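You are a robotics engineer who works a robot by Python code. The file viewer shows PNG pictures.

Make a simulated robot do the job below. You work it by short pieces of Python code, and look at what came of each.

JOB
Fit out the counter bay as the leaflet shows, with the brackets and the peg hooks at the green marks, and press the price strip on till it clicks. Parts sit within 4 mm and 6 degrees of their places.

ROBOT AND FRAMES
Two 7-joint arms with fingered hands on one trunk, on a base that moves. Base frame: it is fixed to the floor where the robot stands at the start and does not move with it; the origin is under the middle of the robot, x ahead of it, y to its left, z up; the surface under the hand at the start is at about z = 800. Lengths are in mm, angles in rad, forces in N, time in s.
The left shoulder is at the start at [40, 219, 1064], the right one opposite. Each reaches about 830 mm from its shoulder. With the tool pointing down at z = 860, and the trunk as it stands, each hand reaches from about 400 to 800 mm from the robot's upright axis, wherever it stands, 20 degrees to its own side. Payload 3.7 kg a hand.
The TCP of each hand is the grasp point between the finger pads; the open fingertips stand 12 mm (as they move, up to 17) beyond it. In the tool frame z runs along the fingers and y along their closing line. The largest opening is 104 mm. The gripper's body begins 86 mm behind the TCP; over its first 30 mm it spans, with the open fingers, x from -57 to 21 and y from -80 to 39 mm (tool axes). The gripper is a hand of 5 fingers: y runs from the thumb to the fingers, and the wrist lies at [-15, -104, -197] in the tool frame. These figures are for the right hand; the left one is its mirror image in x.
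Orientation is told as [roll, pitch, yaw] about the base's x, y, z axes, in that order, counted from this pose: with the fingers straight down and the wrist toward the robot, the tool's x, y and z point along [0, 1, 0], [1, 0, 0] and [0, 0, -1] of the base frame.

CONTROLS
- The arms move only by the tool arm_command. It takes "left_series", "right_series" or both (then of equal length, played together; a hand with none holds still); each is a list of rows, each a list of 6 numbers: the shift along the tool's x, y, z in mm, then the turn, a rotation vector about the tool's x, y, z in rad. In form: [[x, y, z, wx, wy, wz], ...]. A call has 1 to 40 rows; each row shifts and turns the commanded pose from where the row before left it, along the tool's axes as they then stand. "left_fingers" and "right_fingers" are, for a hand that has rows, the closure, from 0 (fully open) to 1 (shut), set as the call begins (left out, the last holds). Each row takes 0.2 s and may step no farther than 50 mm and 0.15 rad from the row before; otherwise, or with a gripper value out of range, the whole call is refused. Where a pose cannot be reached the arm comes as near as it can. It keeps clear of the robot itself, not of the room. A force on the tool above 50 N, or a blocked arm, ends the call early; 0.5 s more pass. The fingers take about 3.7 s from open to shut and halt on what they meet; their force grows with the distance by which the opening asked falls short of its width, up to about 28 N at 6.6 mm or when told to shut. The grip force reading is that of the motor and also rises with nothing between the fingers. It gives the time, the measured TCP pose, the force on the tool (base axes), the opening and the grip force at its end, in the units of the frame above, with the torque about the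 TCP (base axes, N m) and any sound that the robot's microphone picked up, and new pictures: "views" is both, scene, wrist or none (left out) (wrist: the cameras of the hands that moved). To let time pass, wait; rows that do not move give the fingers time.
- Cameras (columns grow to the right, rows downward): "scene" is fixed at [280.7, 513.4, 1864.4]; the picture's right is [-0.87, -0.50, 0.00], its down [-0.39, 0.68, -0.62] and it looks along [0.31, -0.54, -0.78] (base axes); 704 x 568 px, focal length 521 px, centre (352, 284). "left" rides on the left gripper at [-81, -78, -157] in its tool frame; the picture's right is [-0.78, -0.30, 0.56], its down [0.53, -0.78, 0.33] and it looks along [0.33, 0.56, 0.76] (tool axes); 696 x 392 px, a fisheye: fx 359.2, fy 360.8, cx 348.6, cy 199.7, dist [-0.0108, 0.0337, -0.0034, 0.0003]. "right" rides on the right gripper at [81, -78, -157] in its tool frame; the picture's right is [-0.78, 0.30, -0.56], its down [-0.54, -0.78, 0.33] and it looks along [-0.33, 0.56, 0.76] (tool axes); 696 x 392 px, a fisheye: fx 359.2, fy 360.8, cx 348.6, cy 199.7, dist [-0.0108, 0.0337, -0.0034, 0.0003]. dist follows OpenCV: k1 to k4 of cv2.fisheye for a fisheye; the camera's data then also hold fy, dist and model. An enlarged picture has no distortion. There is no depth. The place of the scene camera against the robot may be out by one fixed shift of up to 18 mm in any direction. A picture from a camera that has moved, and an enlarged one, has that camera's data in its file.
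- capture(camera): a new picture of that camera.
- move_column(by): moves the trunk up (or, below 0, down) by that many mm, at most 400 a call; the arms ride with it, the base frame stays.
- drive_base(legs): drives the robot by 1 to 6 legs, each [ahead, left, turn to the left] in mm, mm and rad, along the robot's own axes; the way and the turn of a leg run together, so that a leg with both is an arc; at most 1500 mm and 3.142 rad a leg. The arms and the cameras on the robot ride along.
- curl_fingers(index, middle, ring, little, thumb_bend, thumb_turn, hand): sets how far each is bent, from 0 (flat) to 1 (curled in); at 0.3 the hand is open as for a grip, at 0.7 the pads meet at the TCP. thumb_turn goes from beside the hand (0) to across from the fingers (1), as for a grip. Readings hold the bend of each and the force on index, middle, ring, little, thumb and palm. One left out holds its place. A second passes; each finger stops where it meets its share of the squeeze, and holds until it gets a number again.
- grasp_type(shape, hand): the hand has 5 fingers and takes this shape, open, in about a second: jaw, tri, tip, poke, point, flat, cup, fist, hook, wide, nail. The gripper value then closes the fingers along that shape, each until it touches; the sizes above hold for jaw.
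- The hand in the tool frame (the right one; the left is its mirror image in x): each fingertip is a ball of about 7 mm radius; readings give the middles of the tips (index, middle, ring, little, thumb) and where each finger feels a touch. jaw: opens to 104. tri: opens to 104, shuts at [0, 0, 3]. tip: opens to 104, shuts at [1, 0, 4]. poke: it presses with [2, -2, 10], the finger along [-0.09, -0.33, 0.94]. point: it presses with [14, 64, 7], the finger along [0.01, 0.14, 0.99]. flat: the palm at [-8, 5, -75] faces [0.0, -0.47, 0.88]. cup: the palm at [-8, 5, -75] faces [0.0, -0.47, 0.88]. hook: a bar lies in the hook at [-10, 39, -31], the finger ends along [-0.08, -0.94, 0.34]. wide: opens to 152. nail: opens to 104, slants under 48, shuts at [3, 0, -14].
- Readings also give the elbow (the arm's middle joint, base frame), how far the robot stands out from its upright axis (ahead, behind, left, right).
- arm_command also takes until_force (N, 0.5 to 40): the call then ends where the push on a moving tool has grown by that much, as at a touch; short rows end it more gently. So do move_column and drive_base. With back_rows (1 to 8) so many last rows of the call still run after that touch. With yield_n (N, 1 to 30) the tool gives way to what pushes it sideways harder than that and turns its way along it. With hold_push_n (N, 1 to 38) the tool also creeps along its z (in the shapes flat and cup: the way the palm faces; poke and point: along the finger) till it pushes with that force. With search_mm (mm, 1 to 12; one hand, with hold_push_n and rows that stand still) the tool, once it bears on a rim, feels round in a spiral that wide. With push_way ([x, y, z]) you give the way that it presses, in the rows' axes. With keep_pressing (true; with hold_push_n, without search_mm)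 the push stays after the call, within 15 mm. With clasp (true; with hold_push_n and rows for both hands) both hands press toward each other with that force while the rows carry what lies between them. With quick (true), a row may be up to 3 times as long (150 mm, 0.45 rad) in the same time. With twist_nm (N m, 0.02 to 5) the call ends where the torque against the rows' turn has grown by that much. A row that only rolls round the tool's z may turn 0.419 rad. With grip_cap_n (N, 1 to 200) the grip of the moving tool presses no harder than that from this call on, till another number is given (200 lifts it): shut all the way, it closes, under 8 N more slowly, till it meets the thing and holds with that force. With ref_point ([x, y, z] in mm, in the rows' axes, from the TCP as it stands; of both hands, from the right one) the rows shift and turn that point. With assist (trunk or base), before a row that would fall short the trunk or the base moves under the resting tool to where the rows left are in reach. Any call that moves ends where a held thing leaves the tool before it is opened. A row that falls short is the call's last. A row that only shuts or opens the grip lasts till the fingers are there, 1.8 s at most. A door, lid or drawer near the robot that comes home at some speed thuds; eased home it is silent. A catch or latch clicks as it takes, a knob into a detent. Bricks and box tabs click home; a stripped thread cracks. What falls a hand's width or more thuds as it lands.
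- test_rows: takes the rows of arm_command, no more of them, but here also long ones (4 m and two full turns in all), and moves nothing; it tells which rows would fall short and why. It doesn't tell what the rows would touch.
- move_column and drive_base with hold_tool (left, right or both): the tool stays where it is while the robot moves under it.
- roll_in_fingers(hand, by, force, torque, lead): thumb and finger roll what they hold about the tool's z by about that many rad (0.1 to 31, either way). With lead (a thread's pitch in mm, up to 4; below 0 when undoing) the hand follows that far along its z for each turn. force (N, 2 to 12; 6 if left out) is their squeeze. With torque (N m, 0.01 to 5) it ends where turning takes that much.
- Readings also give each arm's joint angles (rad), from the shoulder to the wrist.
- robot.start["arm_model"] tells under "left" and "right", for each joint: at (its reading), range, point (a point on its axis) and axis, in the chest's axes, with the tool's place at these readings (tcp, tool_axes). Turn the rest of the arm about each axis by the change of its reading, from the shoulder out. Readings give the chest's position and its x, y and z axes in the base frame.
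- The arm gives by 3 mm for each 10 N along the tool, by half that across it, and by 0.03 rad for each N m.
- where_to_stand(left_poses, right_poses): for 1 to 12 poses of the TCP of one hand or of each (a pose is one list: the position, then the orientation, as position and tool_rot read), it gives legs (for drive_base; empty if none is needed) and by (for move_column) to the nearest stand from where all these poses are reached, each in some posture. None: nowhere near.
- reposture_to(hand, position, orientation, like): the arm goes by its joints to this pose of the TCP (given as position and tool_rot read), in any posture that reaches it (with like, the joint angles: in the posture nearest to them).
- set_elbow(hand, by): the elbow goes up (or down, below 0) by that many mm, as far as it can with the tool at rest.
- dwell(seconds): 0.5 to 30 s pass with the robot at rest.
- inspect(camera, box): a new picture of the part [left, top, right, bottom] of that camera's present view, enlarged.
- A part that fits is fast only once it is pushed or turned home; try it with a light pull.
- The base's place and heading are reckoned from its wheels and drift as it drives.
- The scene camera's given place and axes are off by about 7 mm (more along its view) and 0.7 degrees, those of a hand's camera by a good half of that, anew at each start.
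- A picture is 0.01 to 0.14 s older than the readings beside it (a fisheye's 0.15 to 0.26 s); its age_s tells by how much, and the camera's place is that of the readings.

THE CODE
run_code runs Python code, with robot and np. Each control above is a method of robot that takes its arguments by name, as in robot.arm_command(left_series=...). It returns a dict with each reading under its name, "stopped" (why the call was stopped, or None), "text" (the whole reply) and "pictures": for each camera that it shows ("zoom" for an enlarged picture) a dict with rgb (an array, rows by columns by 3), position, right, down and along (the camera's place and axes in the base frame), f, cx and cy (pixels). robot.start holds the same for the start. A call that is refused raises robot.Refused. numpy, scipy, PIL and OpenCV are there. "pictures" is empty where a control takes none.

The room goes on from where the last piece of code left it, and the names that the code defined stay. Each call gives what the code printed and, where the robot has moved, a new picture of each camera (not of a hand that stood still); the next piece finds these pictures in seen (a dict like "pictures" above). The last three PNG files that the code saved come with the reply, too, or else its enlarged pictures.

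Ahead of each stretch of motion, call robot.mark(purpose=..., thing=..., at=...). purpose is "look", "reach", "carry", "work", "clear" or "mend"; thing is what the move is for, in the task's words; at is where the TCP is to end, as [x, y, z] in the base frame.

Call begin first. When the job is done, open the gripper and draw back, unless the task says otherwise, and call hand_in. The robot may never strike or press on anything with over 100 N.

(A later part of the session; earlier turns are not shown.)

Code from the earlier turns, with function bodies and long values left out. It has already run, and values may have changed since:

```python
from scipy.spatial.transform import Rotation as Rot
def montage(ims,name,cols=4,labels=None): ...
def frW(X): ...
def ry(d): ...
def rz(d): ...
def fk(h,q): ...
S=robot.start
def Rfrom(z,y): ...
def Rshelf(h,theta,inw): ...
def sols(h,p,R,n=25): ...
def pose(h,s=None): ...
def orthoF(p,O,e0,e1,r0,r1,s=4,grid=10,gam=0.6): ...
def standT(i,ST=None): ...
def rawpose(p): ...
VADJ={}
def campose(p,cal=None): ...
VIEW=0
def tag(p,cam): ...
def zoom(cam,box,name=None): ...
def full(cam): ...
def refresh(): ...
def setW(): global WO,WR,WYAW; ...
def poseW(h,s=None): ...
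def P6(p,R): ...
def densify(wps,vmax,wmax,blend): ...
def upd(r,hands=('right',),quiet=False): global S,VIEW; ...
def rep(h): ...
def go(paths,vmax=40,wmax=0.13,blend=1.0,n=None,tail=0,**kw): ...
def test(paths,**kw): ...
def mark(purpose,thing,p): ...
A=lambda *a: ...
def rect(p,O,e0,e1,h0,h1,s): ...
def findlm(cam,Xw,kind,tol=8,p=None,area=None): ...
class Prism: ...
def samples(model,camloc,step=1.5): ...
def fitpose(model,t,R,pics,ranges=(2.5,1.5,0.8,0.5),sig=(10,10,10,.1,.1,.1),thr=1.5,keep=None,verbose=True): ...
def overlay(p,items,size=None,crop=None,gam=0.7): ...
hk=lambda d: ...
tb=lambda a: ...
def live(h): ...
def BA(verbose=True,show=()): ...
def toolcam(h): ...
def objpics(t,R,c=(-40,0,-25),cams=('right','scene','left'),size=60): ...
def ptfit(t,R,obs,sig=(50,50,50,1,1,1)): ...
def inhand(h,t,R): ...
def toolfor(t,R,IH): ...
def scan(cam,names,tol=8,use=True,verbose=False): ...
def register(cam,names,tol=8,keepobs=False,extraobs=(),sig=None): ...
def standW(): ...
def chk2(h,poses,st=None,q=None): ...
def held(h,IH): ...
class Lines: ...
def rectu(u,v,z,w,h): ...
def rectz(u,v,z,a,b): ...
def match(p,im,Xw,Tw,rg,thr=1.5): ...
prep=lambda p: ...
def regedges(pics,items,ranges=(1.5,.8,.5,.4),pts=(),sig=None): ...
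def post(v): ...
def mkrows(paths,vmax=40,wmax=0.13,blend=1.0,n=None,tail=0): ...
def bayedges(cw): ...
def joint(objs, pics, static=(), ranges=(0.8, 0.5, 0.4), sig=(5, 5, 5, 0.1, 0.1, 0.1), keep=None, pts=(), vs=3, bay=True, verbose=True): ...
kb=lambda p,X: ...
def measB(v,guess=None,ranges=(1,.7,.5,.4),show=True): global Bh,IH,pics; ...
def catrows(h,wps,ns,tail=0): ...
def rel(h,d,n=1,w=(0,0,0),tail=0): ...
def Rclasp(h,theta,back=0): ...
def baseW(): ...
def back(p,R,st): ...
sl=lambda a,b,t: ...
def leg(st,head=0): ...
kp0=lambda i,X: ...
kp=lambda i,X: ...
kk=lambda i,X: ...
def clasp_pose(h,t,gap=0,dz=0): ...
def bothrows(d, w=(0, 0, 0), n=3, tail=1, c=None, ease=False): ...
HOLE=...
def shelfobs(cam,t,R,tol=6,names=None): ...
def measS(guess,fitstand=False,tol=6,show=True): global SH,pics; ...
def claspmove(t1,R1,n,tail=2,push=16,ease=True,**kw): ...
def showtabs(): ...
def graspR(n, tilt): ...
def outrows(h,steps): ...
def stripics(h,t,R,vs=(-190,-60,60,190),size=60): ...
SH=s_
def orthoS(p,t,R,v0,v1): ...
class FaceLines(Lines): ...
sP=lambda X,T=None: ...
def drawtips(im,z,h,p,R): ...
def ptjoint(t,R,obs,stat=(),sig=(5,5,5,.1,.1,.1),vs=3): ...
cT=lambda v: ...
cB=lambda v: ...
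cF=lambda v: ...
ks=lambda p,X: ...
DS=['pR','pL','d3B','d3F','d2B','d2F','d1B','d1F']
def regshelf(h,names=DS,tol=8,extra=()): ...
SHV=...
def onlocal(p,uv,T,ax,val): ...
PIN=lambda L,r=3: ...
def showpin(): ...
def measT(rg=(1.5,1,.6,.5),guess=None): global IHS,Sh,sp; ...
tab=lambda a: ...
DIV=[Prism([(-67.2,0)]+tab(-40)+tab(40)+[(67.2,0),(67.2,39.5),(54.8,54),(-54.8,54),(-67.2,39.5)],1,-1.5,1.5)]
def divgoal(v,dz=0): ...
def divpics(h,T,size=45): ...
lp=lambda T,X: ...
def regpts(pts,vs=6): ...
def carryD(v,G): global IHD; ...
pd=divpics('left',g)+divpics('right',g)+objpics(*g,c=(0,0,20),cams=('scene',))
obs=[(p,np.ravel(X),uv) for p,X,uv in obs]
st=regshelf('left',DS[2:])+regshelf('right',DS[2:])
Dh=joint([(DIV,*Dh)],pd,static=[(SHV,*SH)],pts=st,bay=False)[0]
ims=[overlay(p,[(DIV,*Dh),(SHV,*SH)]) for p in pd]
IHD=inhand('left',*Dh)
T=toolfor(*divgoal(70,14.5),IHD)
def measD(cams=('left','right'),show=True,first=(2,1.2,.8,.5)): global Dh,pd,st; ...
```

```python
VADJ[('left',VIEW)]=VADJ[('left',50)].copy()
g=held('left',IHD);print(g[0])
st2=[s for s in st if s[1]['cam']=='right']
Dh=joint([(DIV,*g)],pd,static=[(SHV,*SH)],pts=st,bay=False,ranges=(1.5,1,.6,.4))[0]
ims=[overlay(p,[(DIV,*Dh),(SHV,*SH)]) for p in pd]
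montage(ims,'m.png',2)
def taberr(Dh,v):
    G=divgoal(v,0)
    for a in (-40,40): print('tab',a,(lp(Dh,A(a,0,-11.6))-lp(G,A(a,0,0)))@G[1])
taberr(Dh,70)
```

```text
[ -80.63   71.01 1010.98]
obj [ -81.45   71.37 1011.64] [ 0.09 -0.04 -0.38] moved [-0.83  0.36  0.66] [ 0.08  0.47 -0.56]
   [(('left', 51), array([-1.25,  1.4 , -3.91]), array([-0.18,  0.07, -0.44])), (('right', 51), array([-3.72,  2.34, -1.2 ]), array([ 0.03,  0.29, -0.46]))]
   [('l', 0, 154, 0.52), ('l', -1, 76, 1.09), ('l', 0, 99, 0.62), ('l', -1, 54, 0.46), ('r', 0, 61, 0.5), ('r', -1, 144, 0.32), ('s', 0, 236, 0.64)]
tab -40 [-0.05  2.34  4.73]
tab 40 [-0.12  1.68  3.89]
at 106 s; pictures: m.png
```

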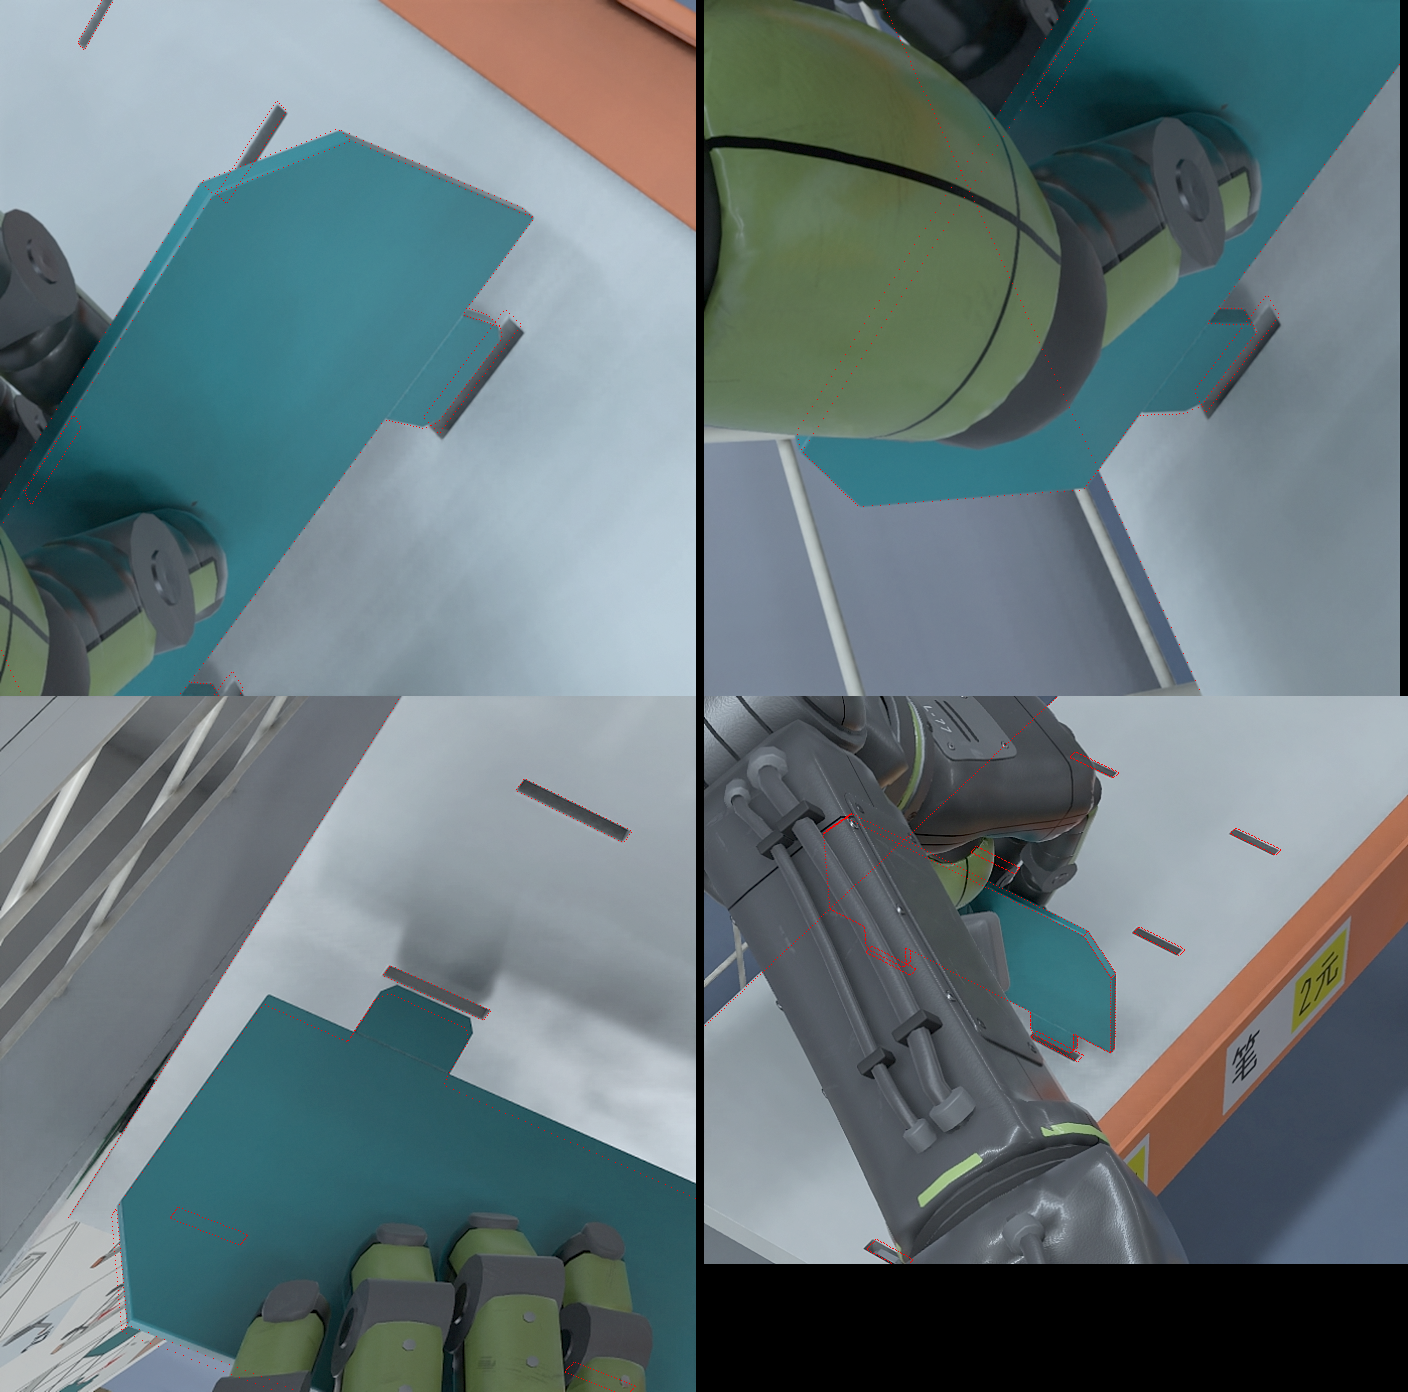

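```python
print(HOLE)
def slotc(n,sa,sb): return frW(lp(SH,A(HOLE[n][0]+11*sa,HOLE[n][1]+2.05*sb,0)))
obs=[(pd[0],(-67.2,1.5,0),(532,217)),(pd[0],(-50,1.5,0),(465,315)),(pd[0],(-30,1.5,0),(385,420)),(pd[0],(-54.8,1.5,54),(211,195)),(pd[0],(-67.2,1.5,39.5),(348,139)),
(pd[1],(67.2,1.5,0),(384,487)),(pd[1],(67.2,1.5,39.5),(156,506)),
(pd[2],(67.2,-1.5,0),(268,298)),(pd[2],(50,-1.5,0),(354,336)),(pd[2],(30,-1.5,0),(450,378))]
st3=st+[(slotc('d1F',-1,1),pd[0],np.array((524,331))),(slotc('d1F',1,1),pd[0],np.array((442,438))),(slotc('d1B',-1,1),pd[1],np.array((576,323))),(slotc('d1B',1,1),pd[1],np.array((507,418))),(slotc('d2F',-1,1),pd[0],np.array((287,112)))]
Dh=ptjoint(*g,obs,st3);print(Dh[0]);taberr(Dh,70)
Dh=joint([(DIV,*Dh)],pd,static=[(SHV,*SH)],pts=st3,bay=False,ranges=(.6,.4,.4))[0]
ims=[overlay(p,[(DIV,*Dh),(SHV,*SH)]) for p in pd]
montage(ims,'m.png',2);taberr(Dh,70)
```

```text
{'hRB': (0, -190), 'hRF': (-100, -190), 'hLB': (0, 190), 'hLF': (-100, 190), 'pR': (-134.7, -140), 'pL': (-134.7, 140), 'd3B': (-9.8, -70), 'd3F': (-89.8, -70), 'd2B': (-9.8, 0), 'd2F': (-89.8, 0), 'd1B': (-9.8, 70), 'd1F': (-89.8, 70)}
pt res 741.3
[ -54.12   -7.15 1000.39]
tab -40 [ 48.72 -97.5  -32.56]
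tab 40 [ 10.05 -57.71  27.8 ]
obj [-98.92  28.05 991.91] [-28.15 -45.89  39.3 ] moved [-44.8   35.19  -8.48] [-3.52  1.72 -6.5 ]
   [(('left', 51), array([ 157.21, -118.55,  142.68]), array([-36.84, -42.05,  18.04])), (('right', 51), array([-3.78,  2.31, -1.46]), array([ 0.04,  0.31, -0.45]))]
   [('l', 0, 155, 0.31), ('l', -1, 16, 1.24), ('l', 0, 101, 0.49), ('l', -1, 1, 0.2), ('r', 0, 7, 1.34), ('r', -1, 144, 0.26), ('s', 0, 124, 1.21)]
tab -40 [  4.09 -59.18 -39.22]
tab 40 [-28.88 -20.83  17.68]
at 106 s; pictures: m.png
```

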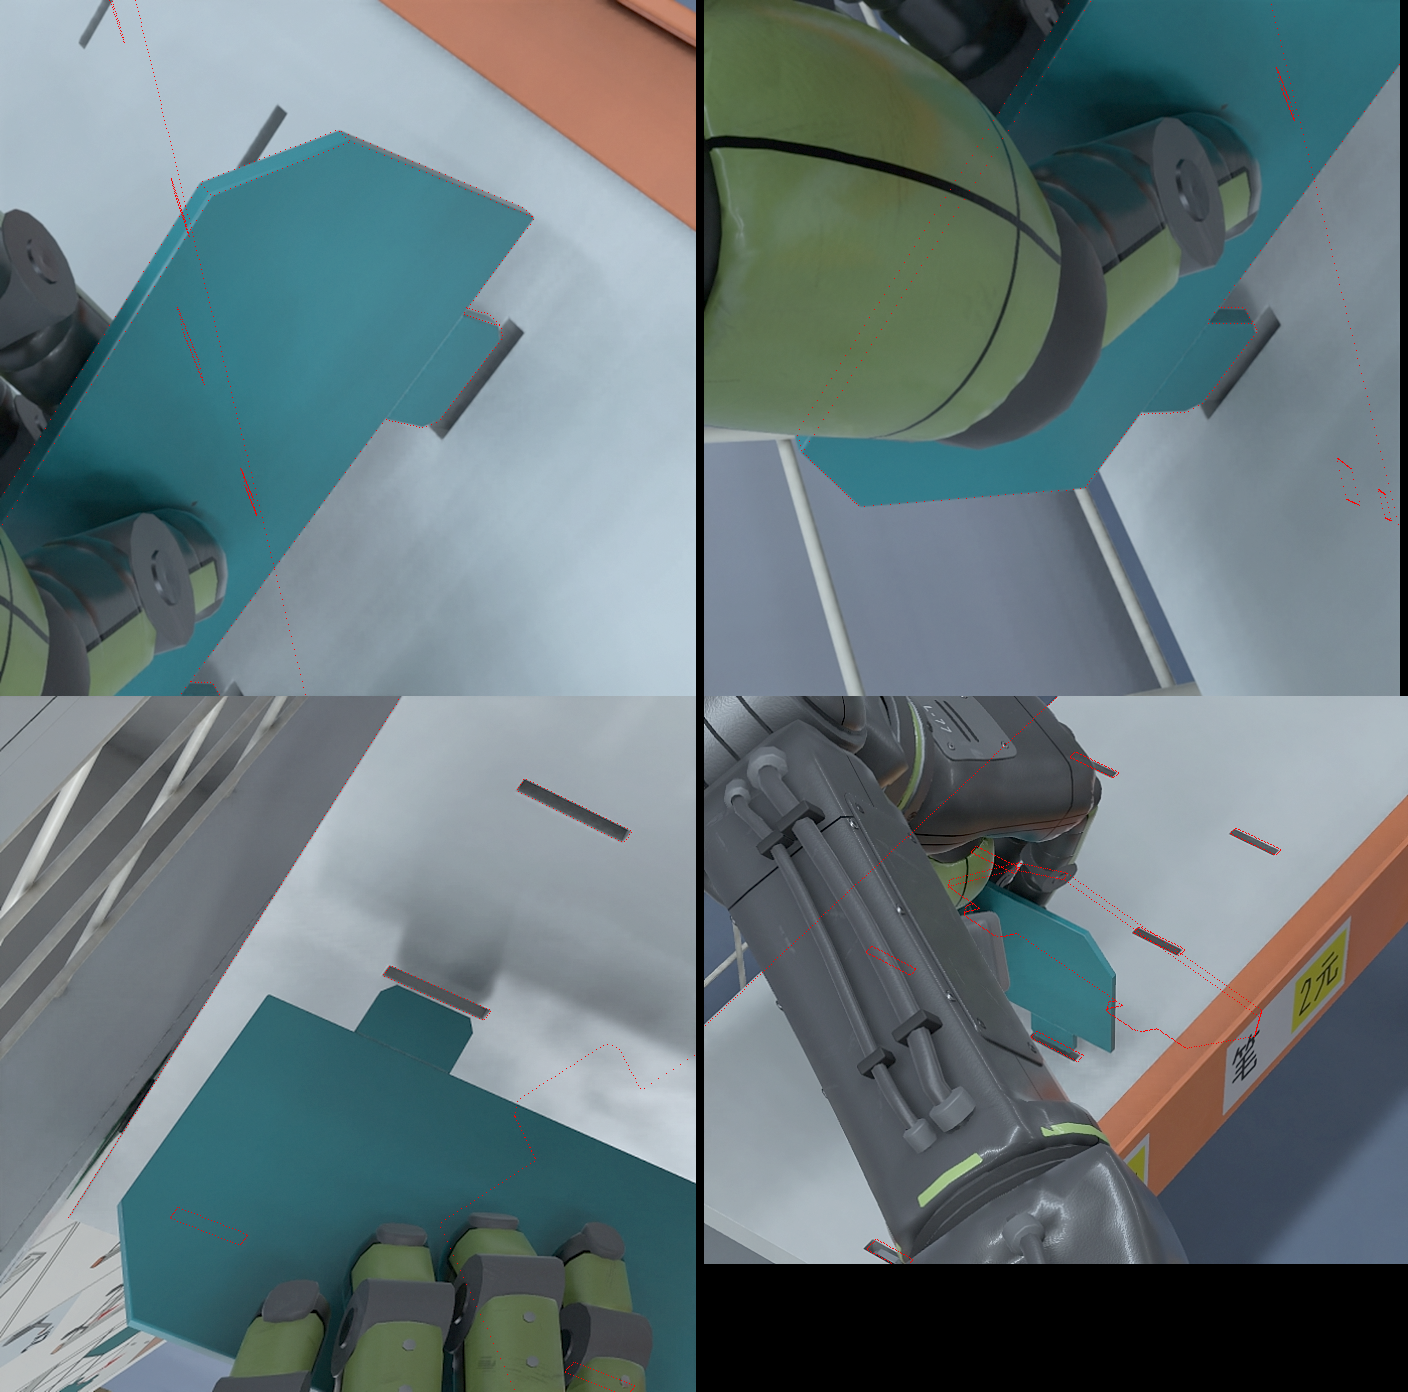

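```python
def lw(T,X): return T[0]+T[1]@np.array(X,float)
def slotc(n,sa,sb): return frW(lw(SH,(HOLE[n][0]+11*sa,HOLE[n][1]+2.05*sb,0)))
def taberr(Dh,v):
    G=divgoal(v,0)
    for a in (-40,40): print('tab',a,(lw(Dh,(a,0,-11.6))-lw(G,(a,0,0)))@G[1])
VADJ[('left',VIEW)]=VADJ[('left',50)].copy()
st3=st+[(slotc('d1F',-1,1),pd[0],np.array((524,331))),(slotc('d1F',1,1),pd[0],np.array((442,438))),(slotc('d1B',-1,1),pd[1],np.array((576,323))),(slotc('d1B',1,1),pd[1],np.array((507,418))),(slotc('d2F',-1,1),pd[0],np.array((287,112)))]
Dh=ptjoint(*g,obs,st3);print(Dh[0]);taberr(Dh,70)
Dh=joint([(DIV,*Dh)],pd,static=[(SHV,*SH)],pts=st3,bay=False,ranges=(.6,.4,.4))[0]
ims=[overlay(p,[(DIV,*Dh),(SHV,*SH)]) for p in pd]
montage(ims,'m.png',2);taberr(Dh,70)
```

```text
pt res 5.0
[ -81.42   69.65 1010.4 ]
tab -40 [-0.21  0.54  3.37]
tab 40 [-0.21  0.13  2.78]
obj [ -81.33   69.42 1010.26] [ 0.35 -0.41 -0.28] moved [ 0.09 -0.23 -0.14] [-0.06 -0.19 -0.08]
   [(('left', 51), array([-0.29, -0.22, -2.26]), array([-0.42, -0.17, -0.19])), (('right', 51), array([-3.86,  2.26, -1.81]), array([ 0.05,  0.34, -0.47]))]
   [('l', 0, 154, 0.56), ('l', -1, 67, 1.35), ('l', 0, 87, 0.66), ('l', -1, 48, 0.23), ('r', 0, 98, 0.19), ('r', -1, 144, 0.28), ('s', 0, 199, 1.28)]
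tab -40 [-0.09  0.35  3.1 ]
tab 40 [-0.09 -0.17  2.77]
at 106 s; pictures: m.png
```

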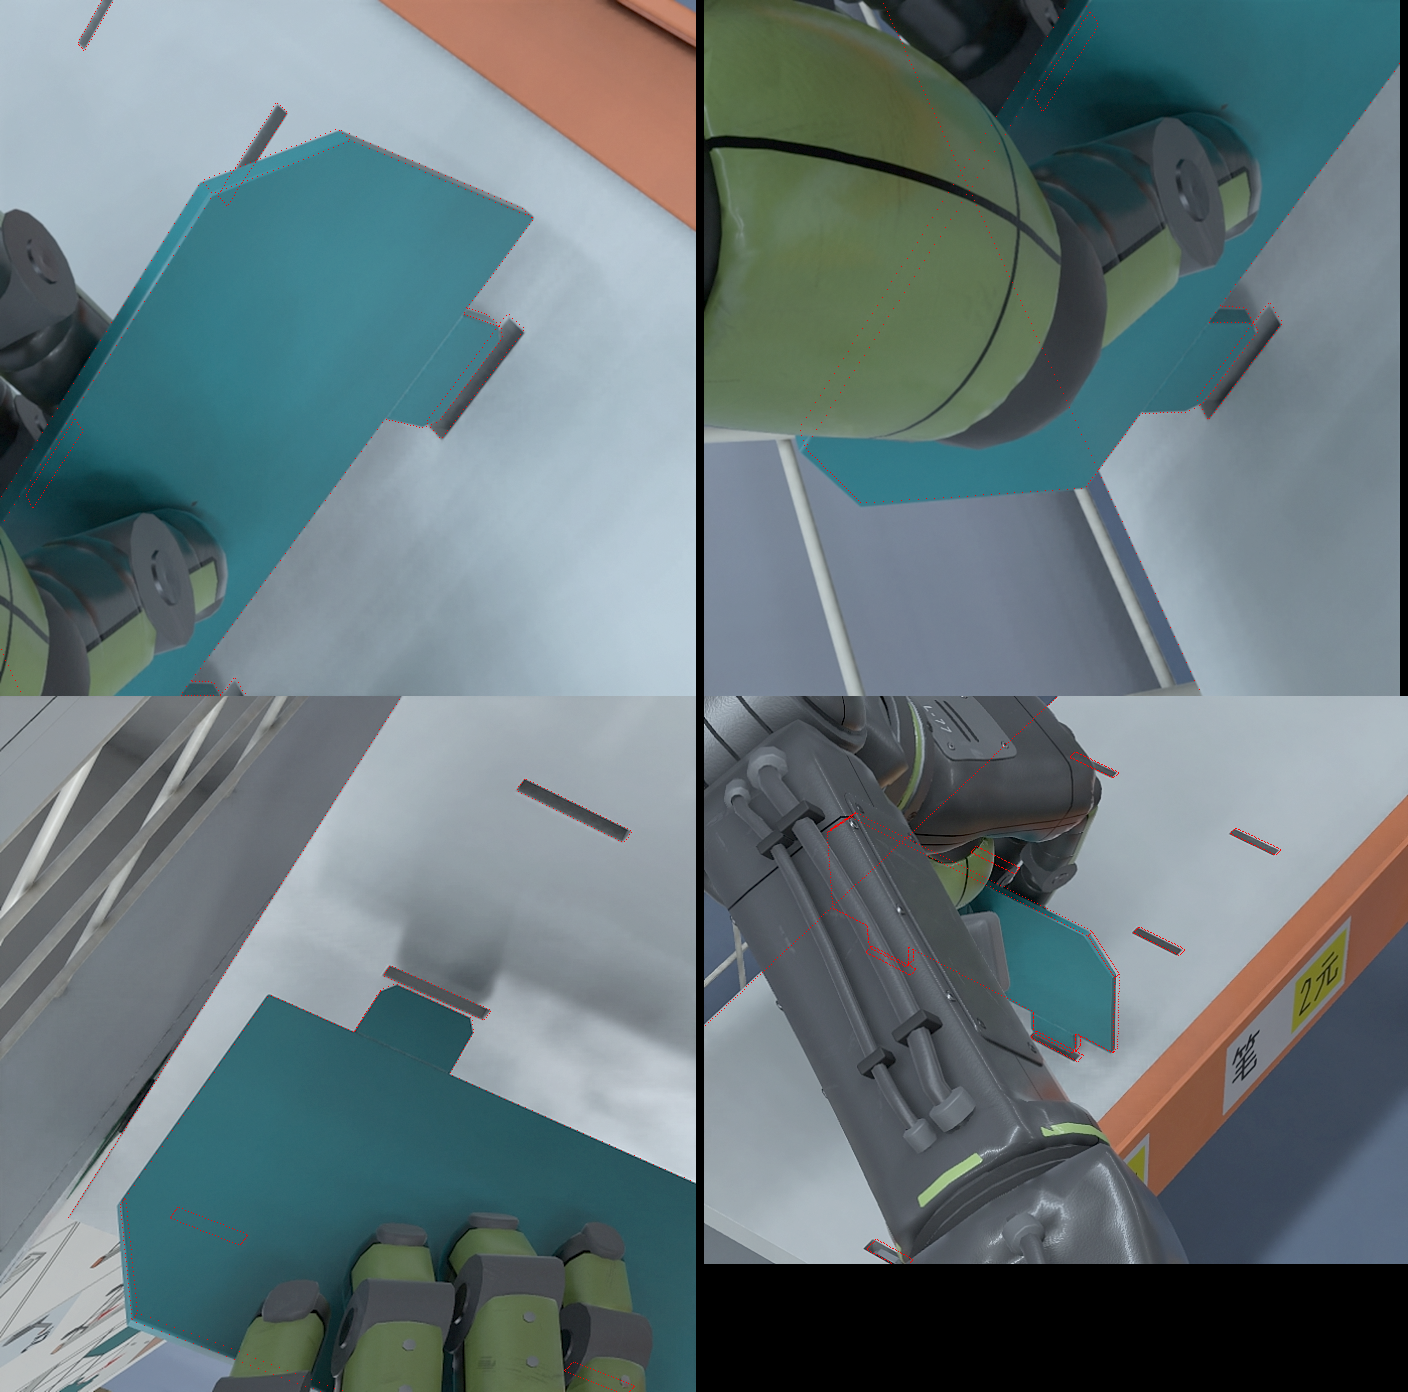

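```python
IHD=inhand('left',*Dh)
T1=toolfor(*divgoal(70,10),IHD);T2=toolfor(*divgoal(70,-3),IHD)
p0=poseW('left')[0]
mark('carry','divider',toolfor(*divgoal(70,0),IHD)[0])
upd(robot.arm_command(left_series=catrows('left',[T1,T2],[2,4]),until_force=4),['left'])
print(poseW('left')[0]-p0)
refresh();g=measD()
```

```text
t 107.4 stopped: stopped in row 4 (left hand): the force on the tool changed by as much as was asked; the commanded pose now lies on the row's line, as far along as the tool got ["left joints allow a turn about the tool's z of: [0.524, -4.014]", "stopped in row 4 (left hand): the force on the tool changed by as much as was asked; the commanded pose now lies on the row's line, as far along as the tool got"]
  left W [ -83.68   67.36 1034.  ] rpy [  15.88   -3.59 -107.44] F [0.  0.  1.6] T [-0.02  0.08  0.01] w 0.1 grip 28.2 [18.3, 6.4, 2.3, 0.0, 26.8, 0.1] q [ 1.35  0.33 -1.04  0.92  1.77 -1.4  -1.46]
[ 0.88  0.27 -5.8 ]
regshelf left ['d3F'] [-2.51  1.83  0.3 ] [-0.03 -0.04 -0.01] 0.01
regshelf right ['d3B', 'd3F', 'd2B', 'd2F'] [-4.29  1.37 -0.47] [-0.14  0.34 -0.47] 0.36
guess [ -78.3    67.48 1004.68] [-0.02 -0.47 -0.08]
at 107 s; pictures: scene, left, m.png
```

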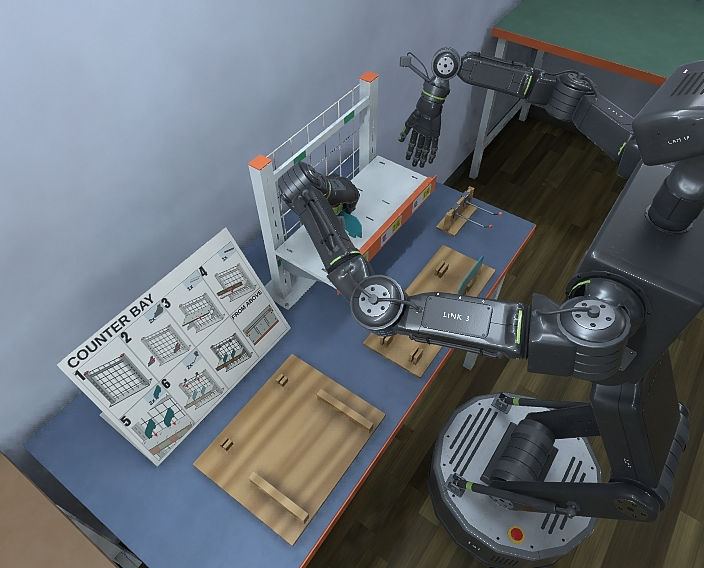

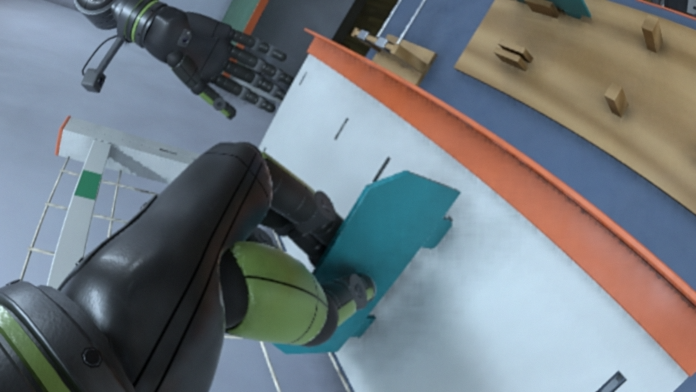

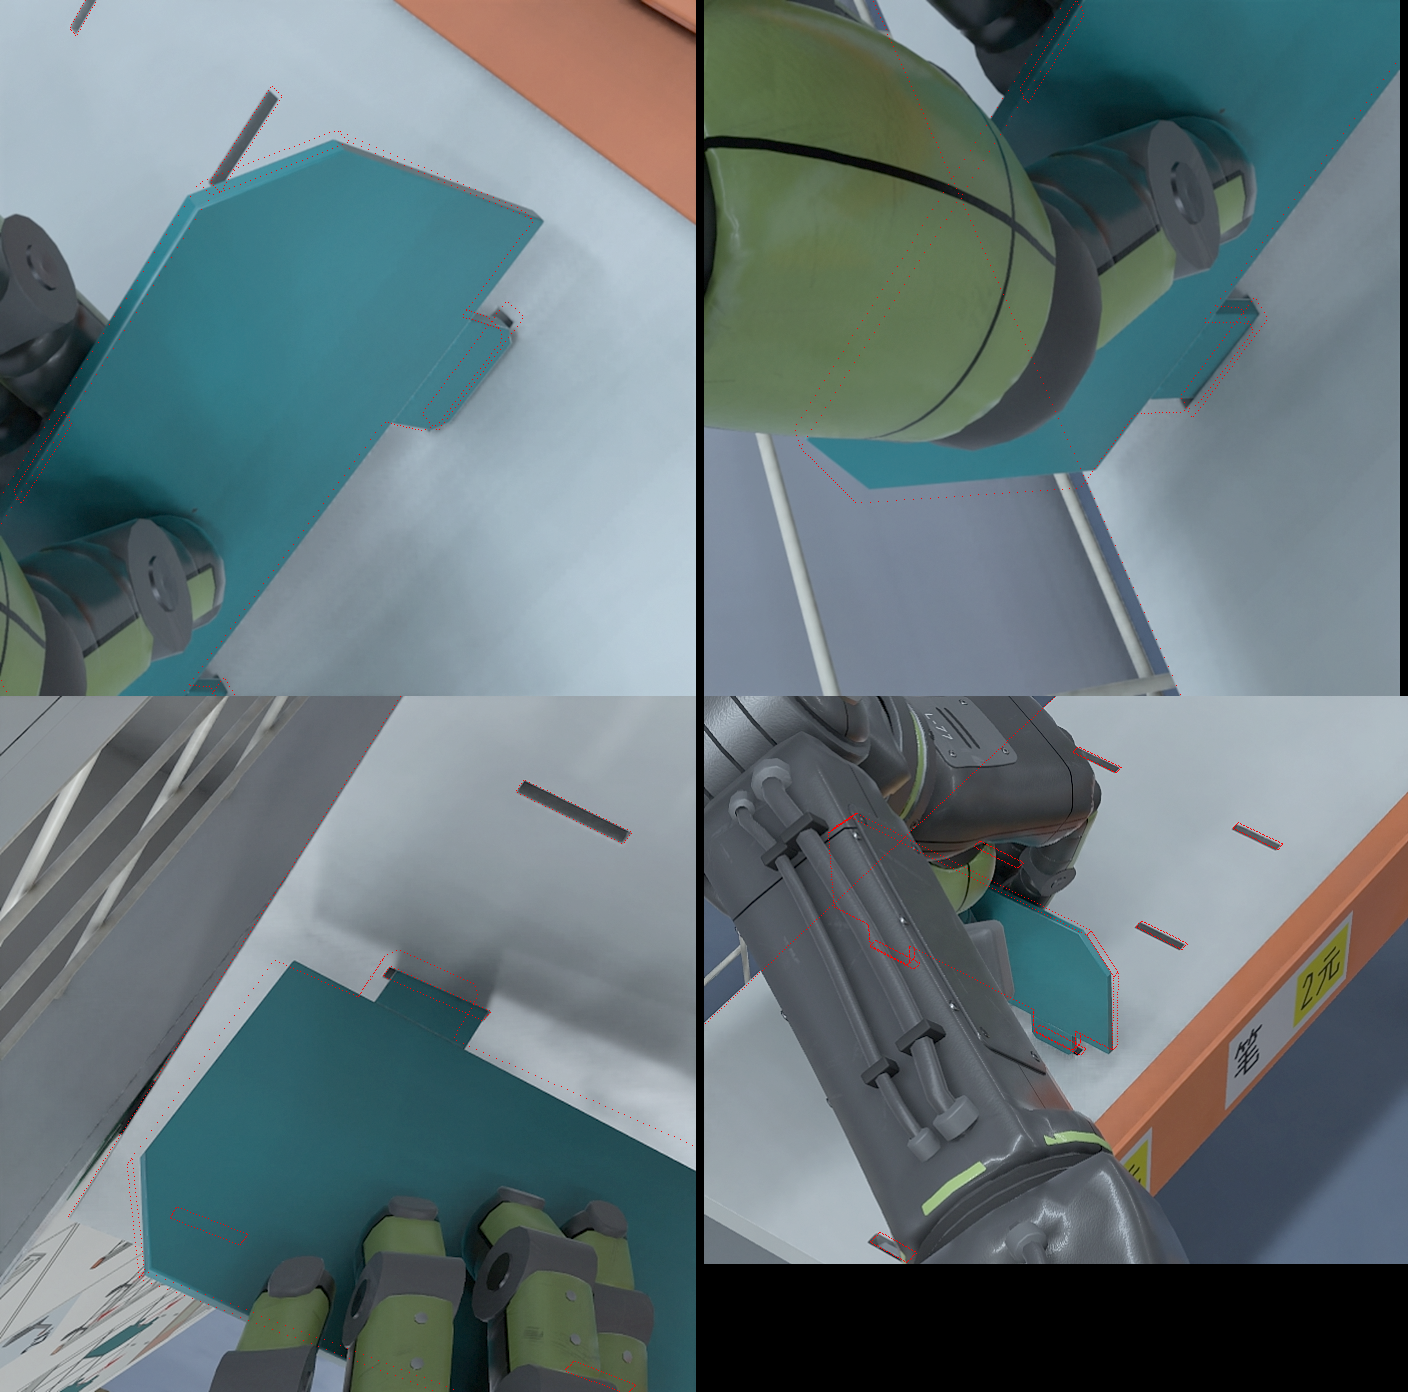

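```python
zs=objpics(*divgoal(70,0),c=(-40,0,3),cams=('left','scene','right'),size=20)+objpics(*divgoal(70,0),c=(40,0,3),cams=('left',),size=20)
montage([p['rgb'] for p in zs],'m.png',2)
```

```text
at 107 s; pictures: m.png
```

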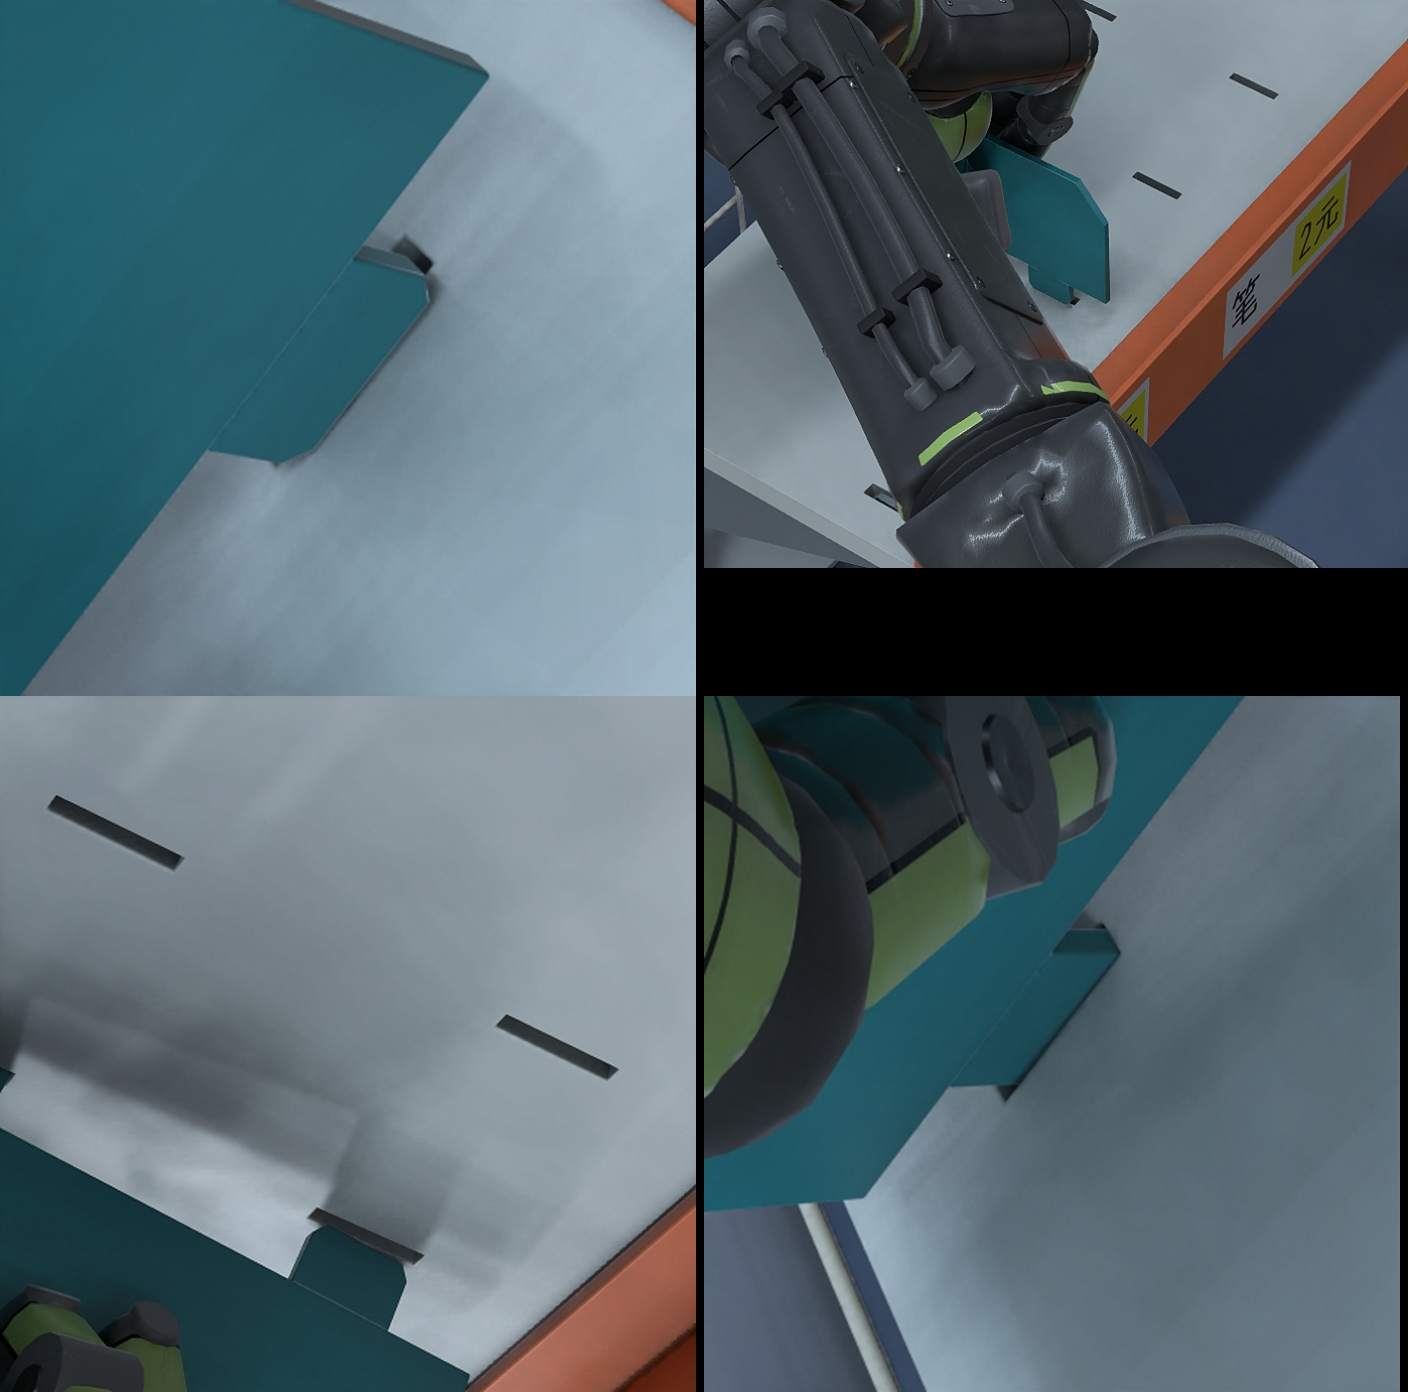

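```python
obs=[(zs[0],(-67.2,1.5,0),(488,76)),(zs[0],(-50,1.5,0),(355,259)),(zs[0],(-30,1.5,0),(208,451)),(pd[0],(-54.8,1.5,54),(198,208)),(pd[0],(-67.2,1.5,39.5),(342,148)),
(pd[1],(67.2,1.5,0),(391,469)),(pd[1],(67.2,1.5,39.5),(167,488)),
(pd[2],(67.2,-1.5,0),(294,265)),(pd[2],(50,-1.5,0),(374,306)),(pd[2],(30,-1.5,0),(466,353)),
(zs[2],(-67.2,-1.5,0),(469,678)),(zs[2],(-50,-1.5,0),(388,635)),(zs[2],(-30,-1.5,0),(291,583))]
VADJ[('left',VIEW)]=VADJ[('left',51)].copy()
st3=st+[(slotc('d1F',-1,1),zs[0],np.array((433,262))),(slotc('d1F',-1,-1),zs[0],np.array((408,236))),(slotc('d1B',-1,1),zs[3],np.array((418,257))),(slotc('d1B',1,1),zs[3],np.array((303,406))),(slotc('d2F',-1,1),pd[0],np.array((278,98))),
(slotc('d1F',-1,-1),zs[2],np.array((424,560))),(slotc('d1F',1,-1),zs[2],np.array((316,512)))]
Dh=ptjoint(*g,obs,st3);print(Dh[0]);taberr(Dh,70)
P_=pd[:3]+[zs[2]]
Dh=joint([(DIV,*Dh)],P_,static=[(SHV,*SH)],pts=st3,bay=False,ranges=(.4,.3),keep=lambda p,X:(X[:,2]>-6)|(X[:,0]<0))[0]
ims=[overlay(p,[(DIV,*Dh),(SHV,*SH)]) for p in P_]
montage(ims,'m.png',2);taberr(Dh,70)
print(S['text'] if 'text' in S else '')
```

```text
pt res 10.3
[ -81.5    70.6  1005.74]
tab -40 [-0.74  2.83  0.38]
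tab 40 [-0.88  0.22 -3.52]
obj [ -81.39   70.46 1005.89] [ 1.52  2.27 -1.87] moved [ 0.11 -0.14  0.15] [-0.01  0.12 -0.09]
   [(('left', 52), array([-2.42, -0.91, -2.75]), array([-0.64,  0.02, -0.34])), (('right', 52), array([-4.18,  1.97, -1.94]), array([ 0.03,  0.39, -0.43]))]
   [('l', 0, 153, 0.65), ('l', -1, 69, 0.85), ('l', 0, 59, 0.23), ('l', -1, 60, 0.44), ('r', 0, 68, 0.24), ('r', -1, 131, 0.3), ('r', 0, 63, 0.26), ('r', -1, 99, 0.32)]
tab -40 [-0.64  2.75  0.61]
tab 40 [-0.79  0.01 -3.44]
time_s: 107.4
left_position: [752.2, -200.1, 1033.0]
left_tool_rot: [0.277, -0.062, -1.953]
left_wrist_force: [0.0, 0.0, 1.6]
left_torque: [-0.01, 0.08, 0.01]
left_width: 0.1
left_finger_force: 28.2
left_shape: jaw
left_bend: [0.7, 0.71, 0.72, 0.72, 0.7, 1.0]
left_finger forces: [18.3, 6.4, 2.3, 0.0, 26.8, 0.1]
left_fingertips: [[-6.0, 6.1, 3.4], [11.4, 3.2, 4.3], [27.4, 0.6, 0.5], [43.3, 1.6, -12.2], [-0.3, -6.4, 2.6]]
left_touch: [[-7.2, 1.6, 4.2], [9.9, -1.6, 4.0], [26.0, -5.9, -0.1], -, [0.7, -2.9, 2.9]]
left_joint angles: [1.347, 0.333, -1.04, 0.923, 1.766, -1.4, -1.456]
left_elbow: [501.4, 59.4, 1167.2]
right_position: [728.4, -461.4, 1055.7]
right_tool_rot: [0.15, 1.063, -1.558]
right_wrist_force: [-0.4, 0.0, 0.3]
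right_torque: [0.0, 0.0, 0.0]
right_width: 0.2
right_finger_force: 0.1
right_shape: flat
right_bend: [0.0, 0.01, 0.0, 0.01, 0.7, 0.0]
right_finger forces: [0.0, 0.0, 0.0, 0.0, 0.0, 0.1]
right_fingertips: [[11.3, 95.5, -24.5], [-11.4, 105.9, -20.5], [-31.7, 98.3, -23.6], [-54.8, 74.4, -37.2], [39.9, 57.1, -47.6]]
right_joint angles: [1.466, 0.689, -1.302, 1.093, 1.761, -1.471, 1.976]
right_elbow: [398.7, -644.4, 1207.0]
left joints allow a turn about the tool's z of: [0.524, -4.014]
trunk travel left (down, up): [-463.0, 8.0]
robot x, y, heading: [135.5, -213.6, -0.085]
stands out: [661.0, 294.0, 384.0, 476.0]
chest position: [142.1, -215.6, 1224.9]
chest axes: [[0.9964, -0.0851, -0.0037], [0.0851, 0.9964, 0.0007], [0.0036, -0.001, 1.0]]
stopped in row 4 (left hand): the force on the tool changed by as much as was asked; the commanded pose now lies on the row's line, as far along as the tool got
at 107 s; pictures: m.png
```

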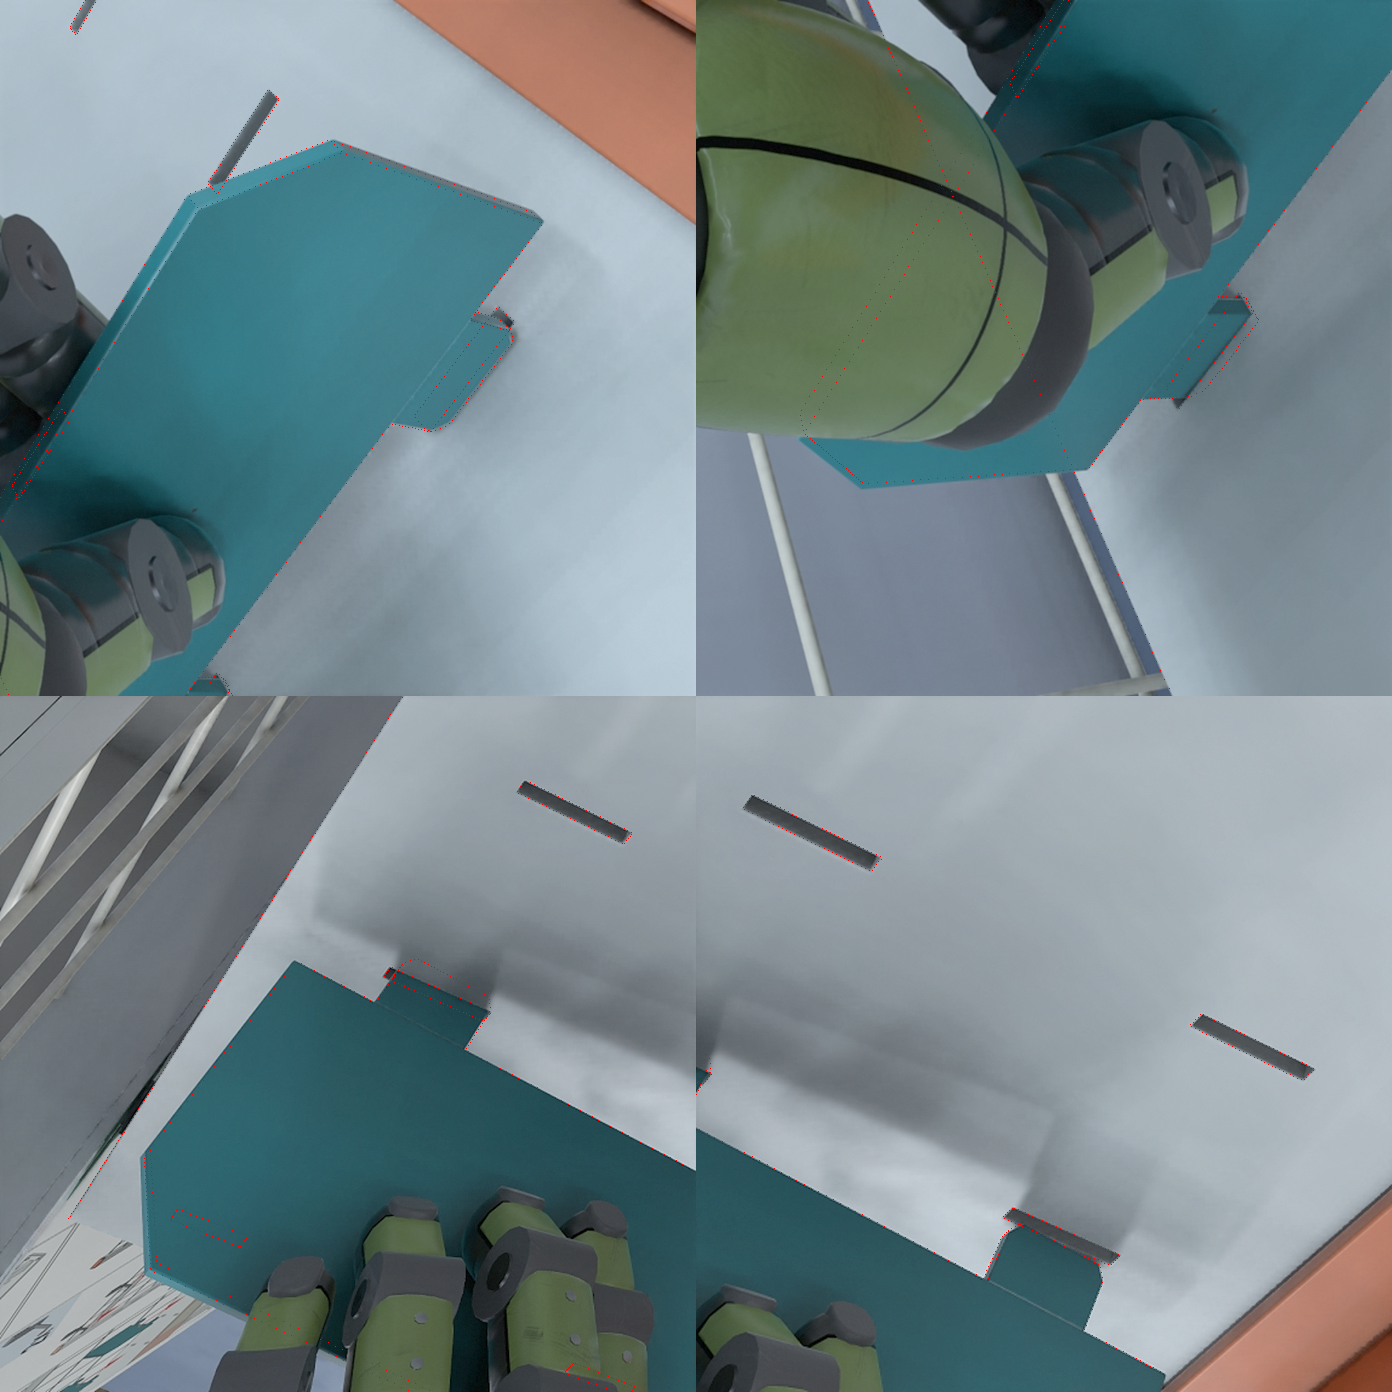

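```python
p,R=toolcam('left');c=lw(Dh,(40,0,-9));Q=rz(2.7)@ry(-1.2)
T1=(c+Q@(p-c)+A(0.3,-0.2,0),Q@R);print(T1[0]-p)
mark('work','divider',toolfor(*divgoal(70,0),IHD)[0])
upd(robot.arm_command(left_series=catrows('left',[T1],[5],tail=2)),['left'])
refresh();VADJ[('left',VIEW)]=VADJ[('left',52)].copy();VADJ[('right',VIEW)]=VADJ[('right',52)].copy()
def tabpics(v):
    global zs
    zs=objpics(*divgoal(v,0),c=(-40,0,3),cams=('left','right'),size=24)+objpics(*divgoal(v,0),c=(40,0,3),cams=('left','right'),size=24)
    montage([p['rgb'] for p in zs],'m.png',2)
tabpics(70)
```

```text
[-0.51 -2.25 -0.9 ]
t 109.0 stopped: None ["left joints allow a turn about the tool's z of: [0.698, -2.967]"]
  left W [ -84.78   64.86 1033.4 ] rpy [  17.14   -2.73 -105.03] F [-0.64  0.45  1.8 ] T [ 0.03  0.03 -0.07] w 0.1 grip 27.8 [16.6, 7.6, 2.9, 0.0, 27.8, 0.0] q [ 1.33  0.36 -1.04  1.01  1.73 -1.35 -1.39]
at 109 s; pictures: scene, m.png
```

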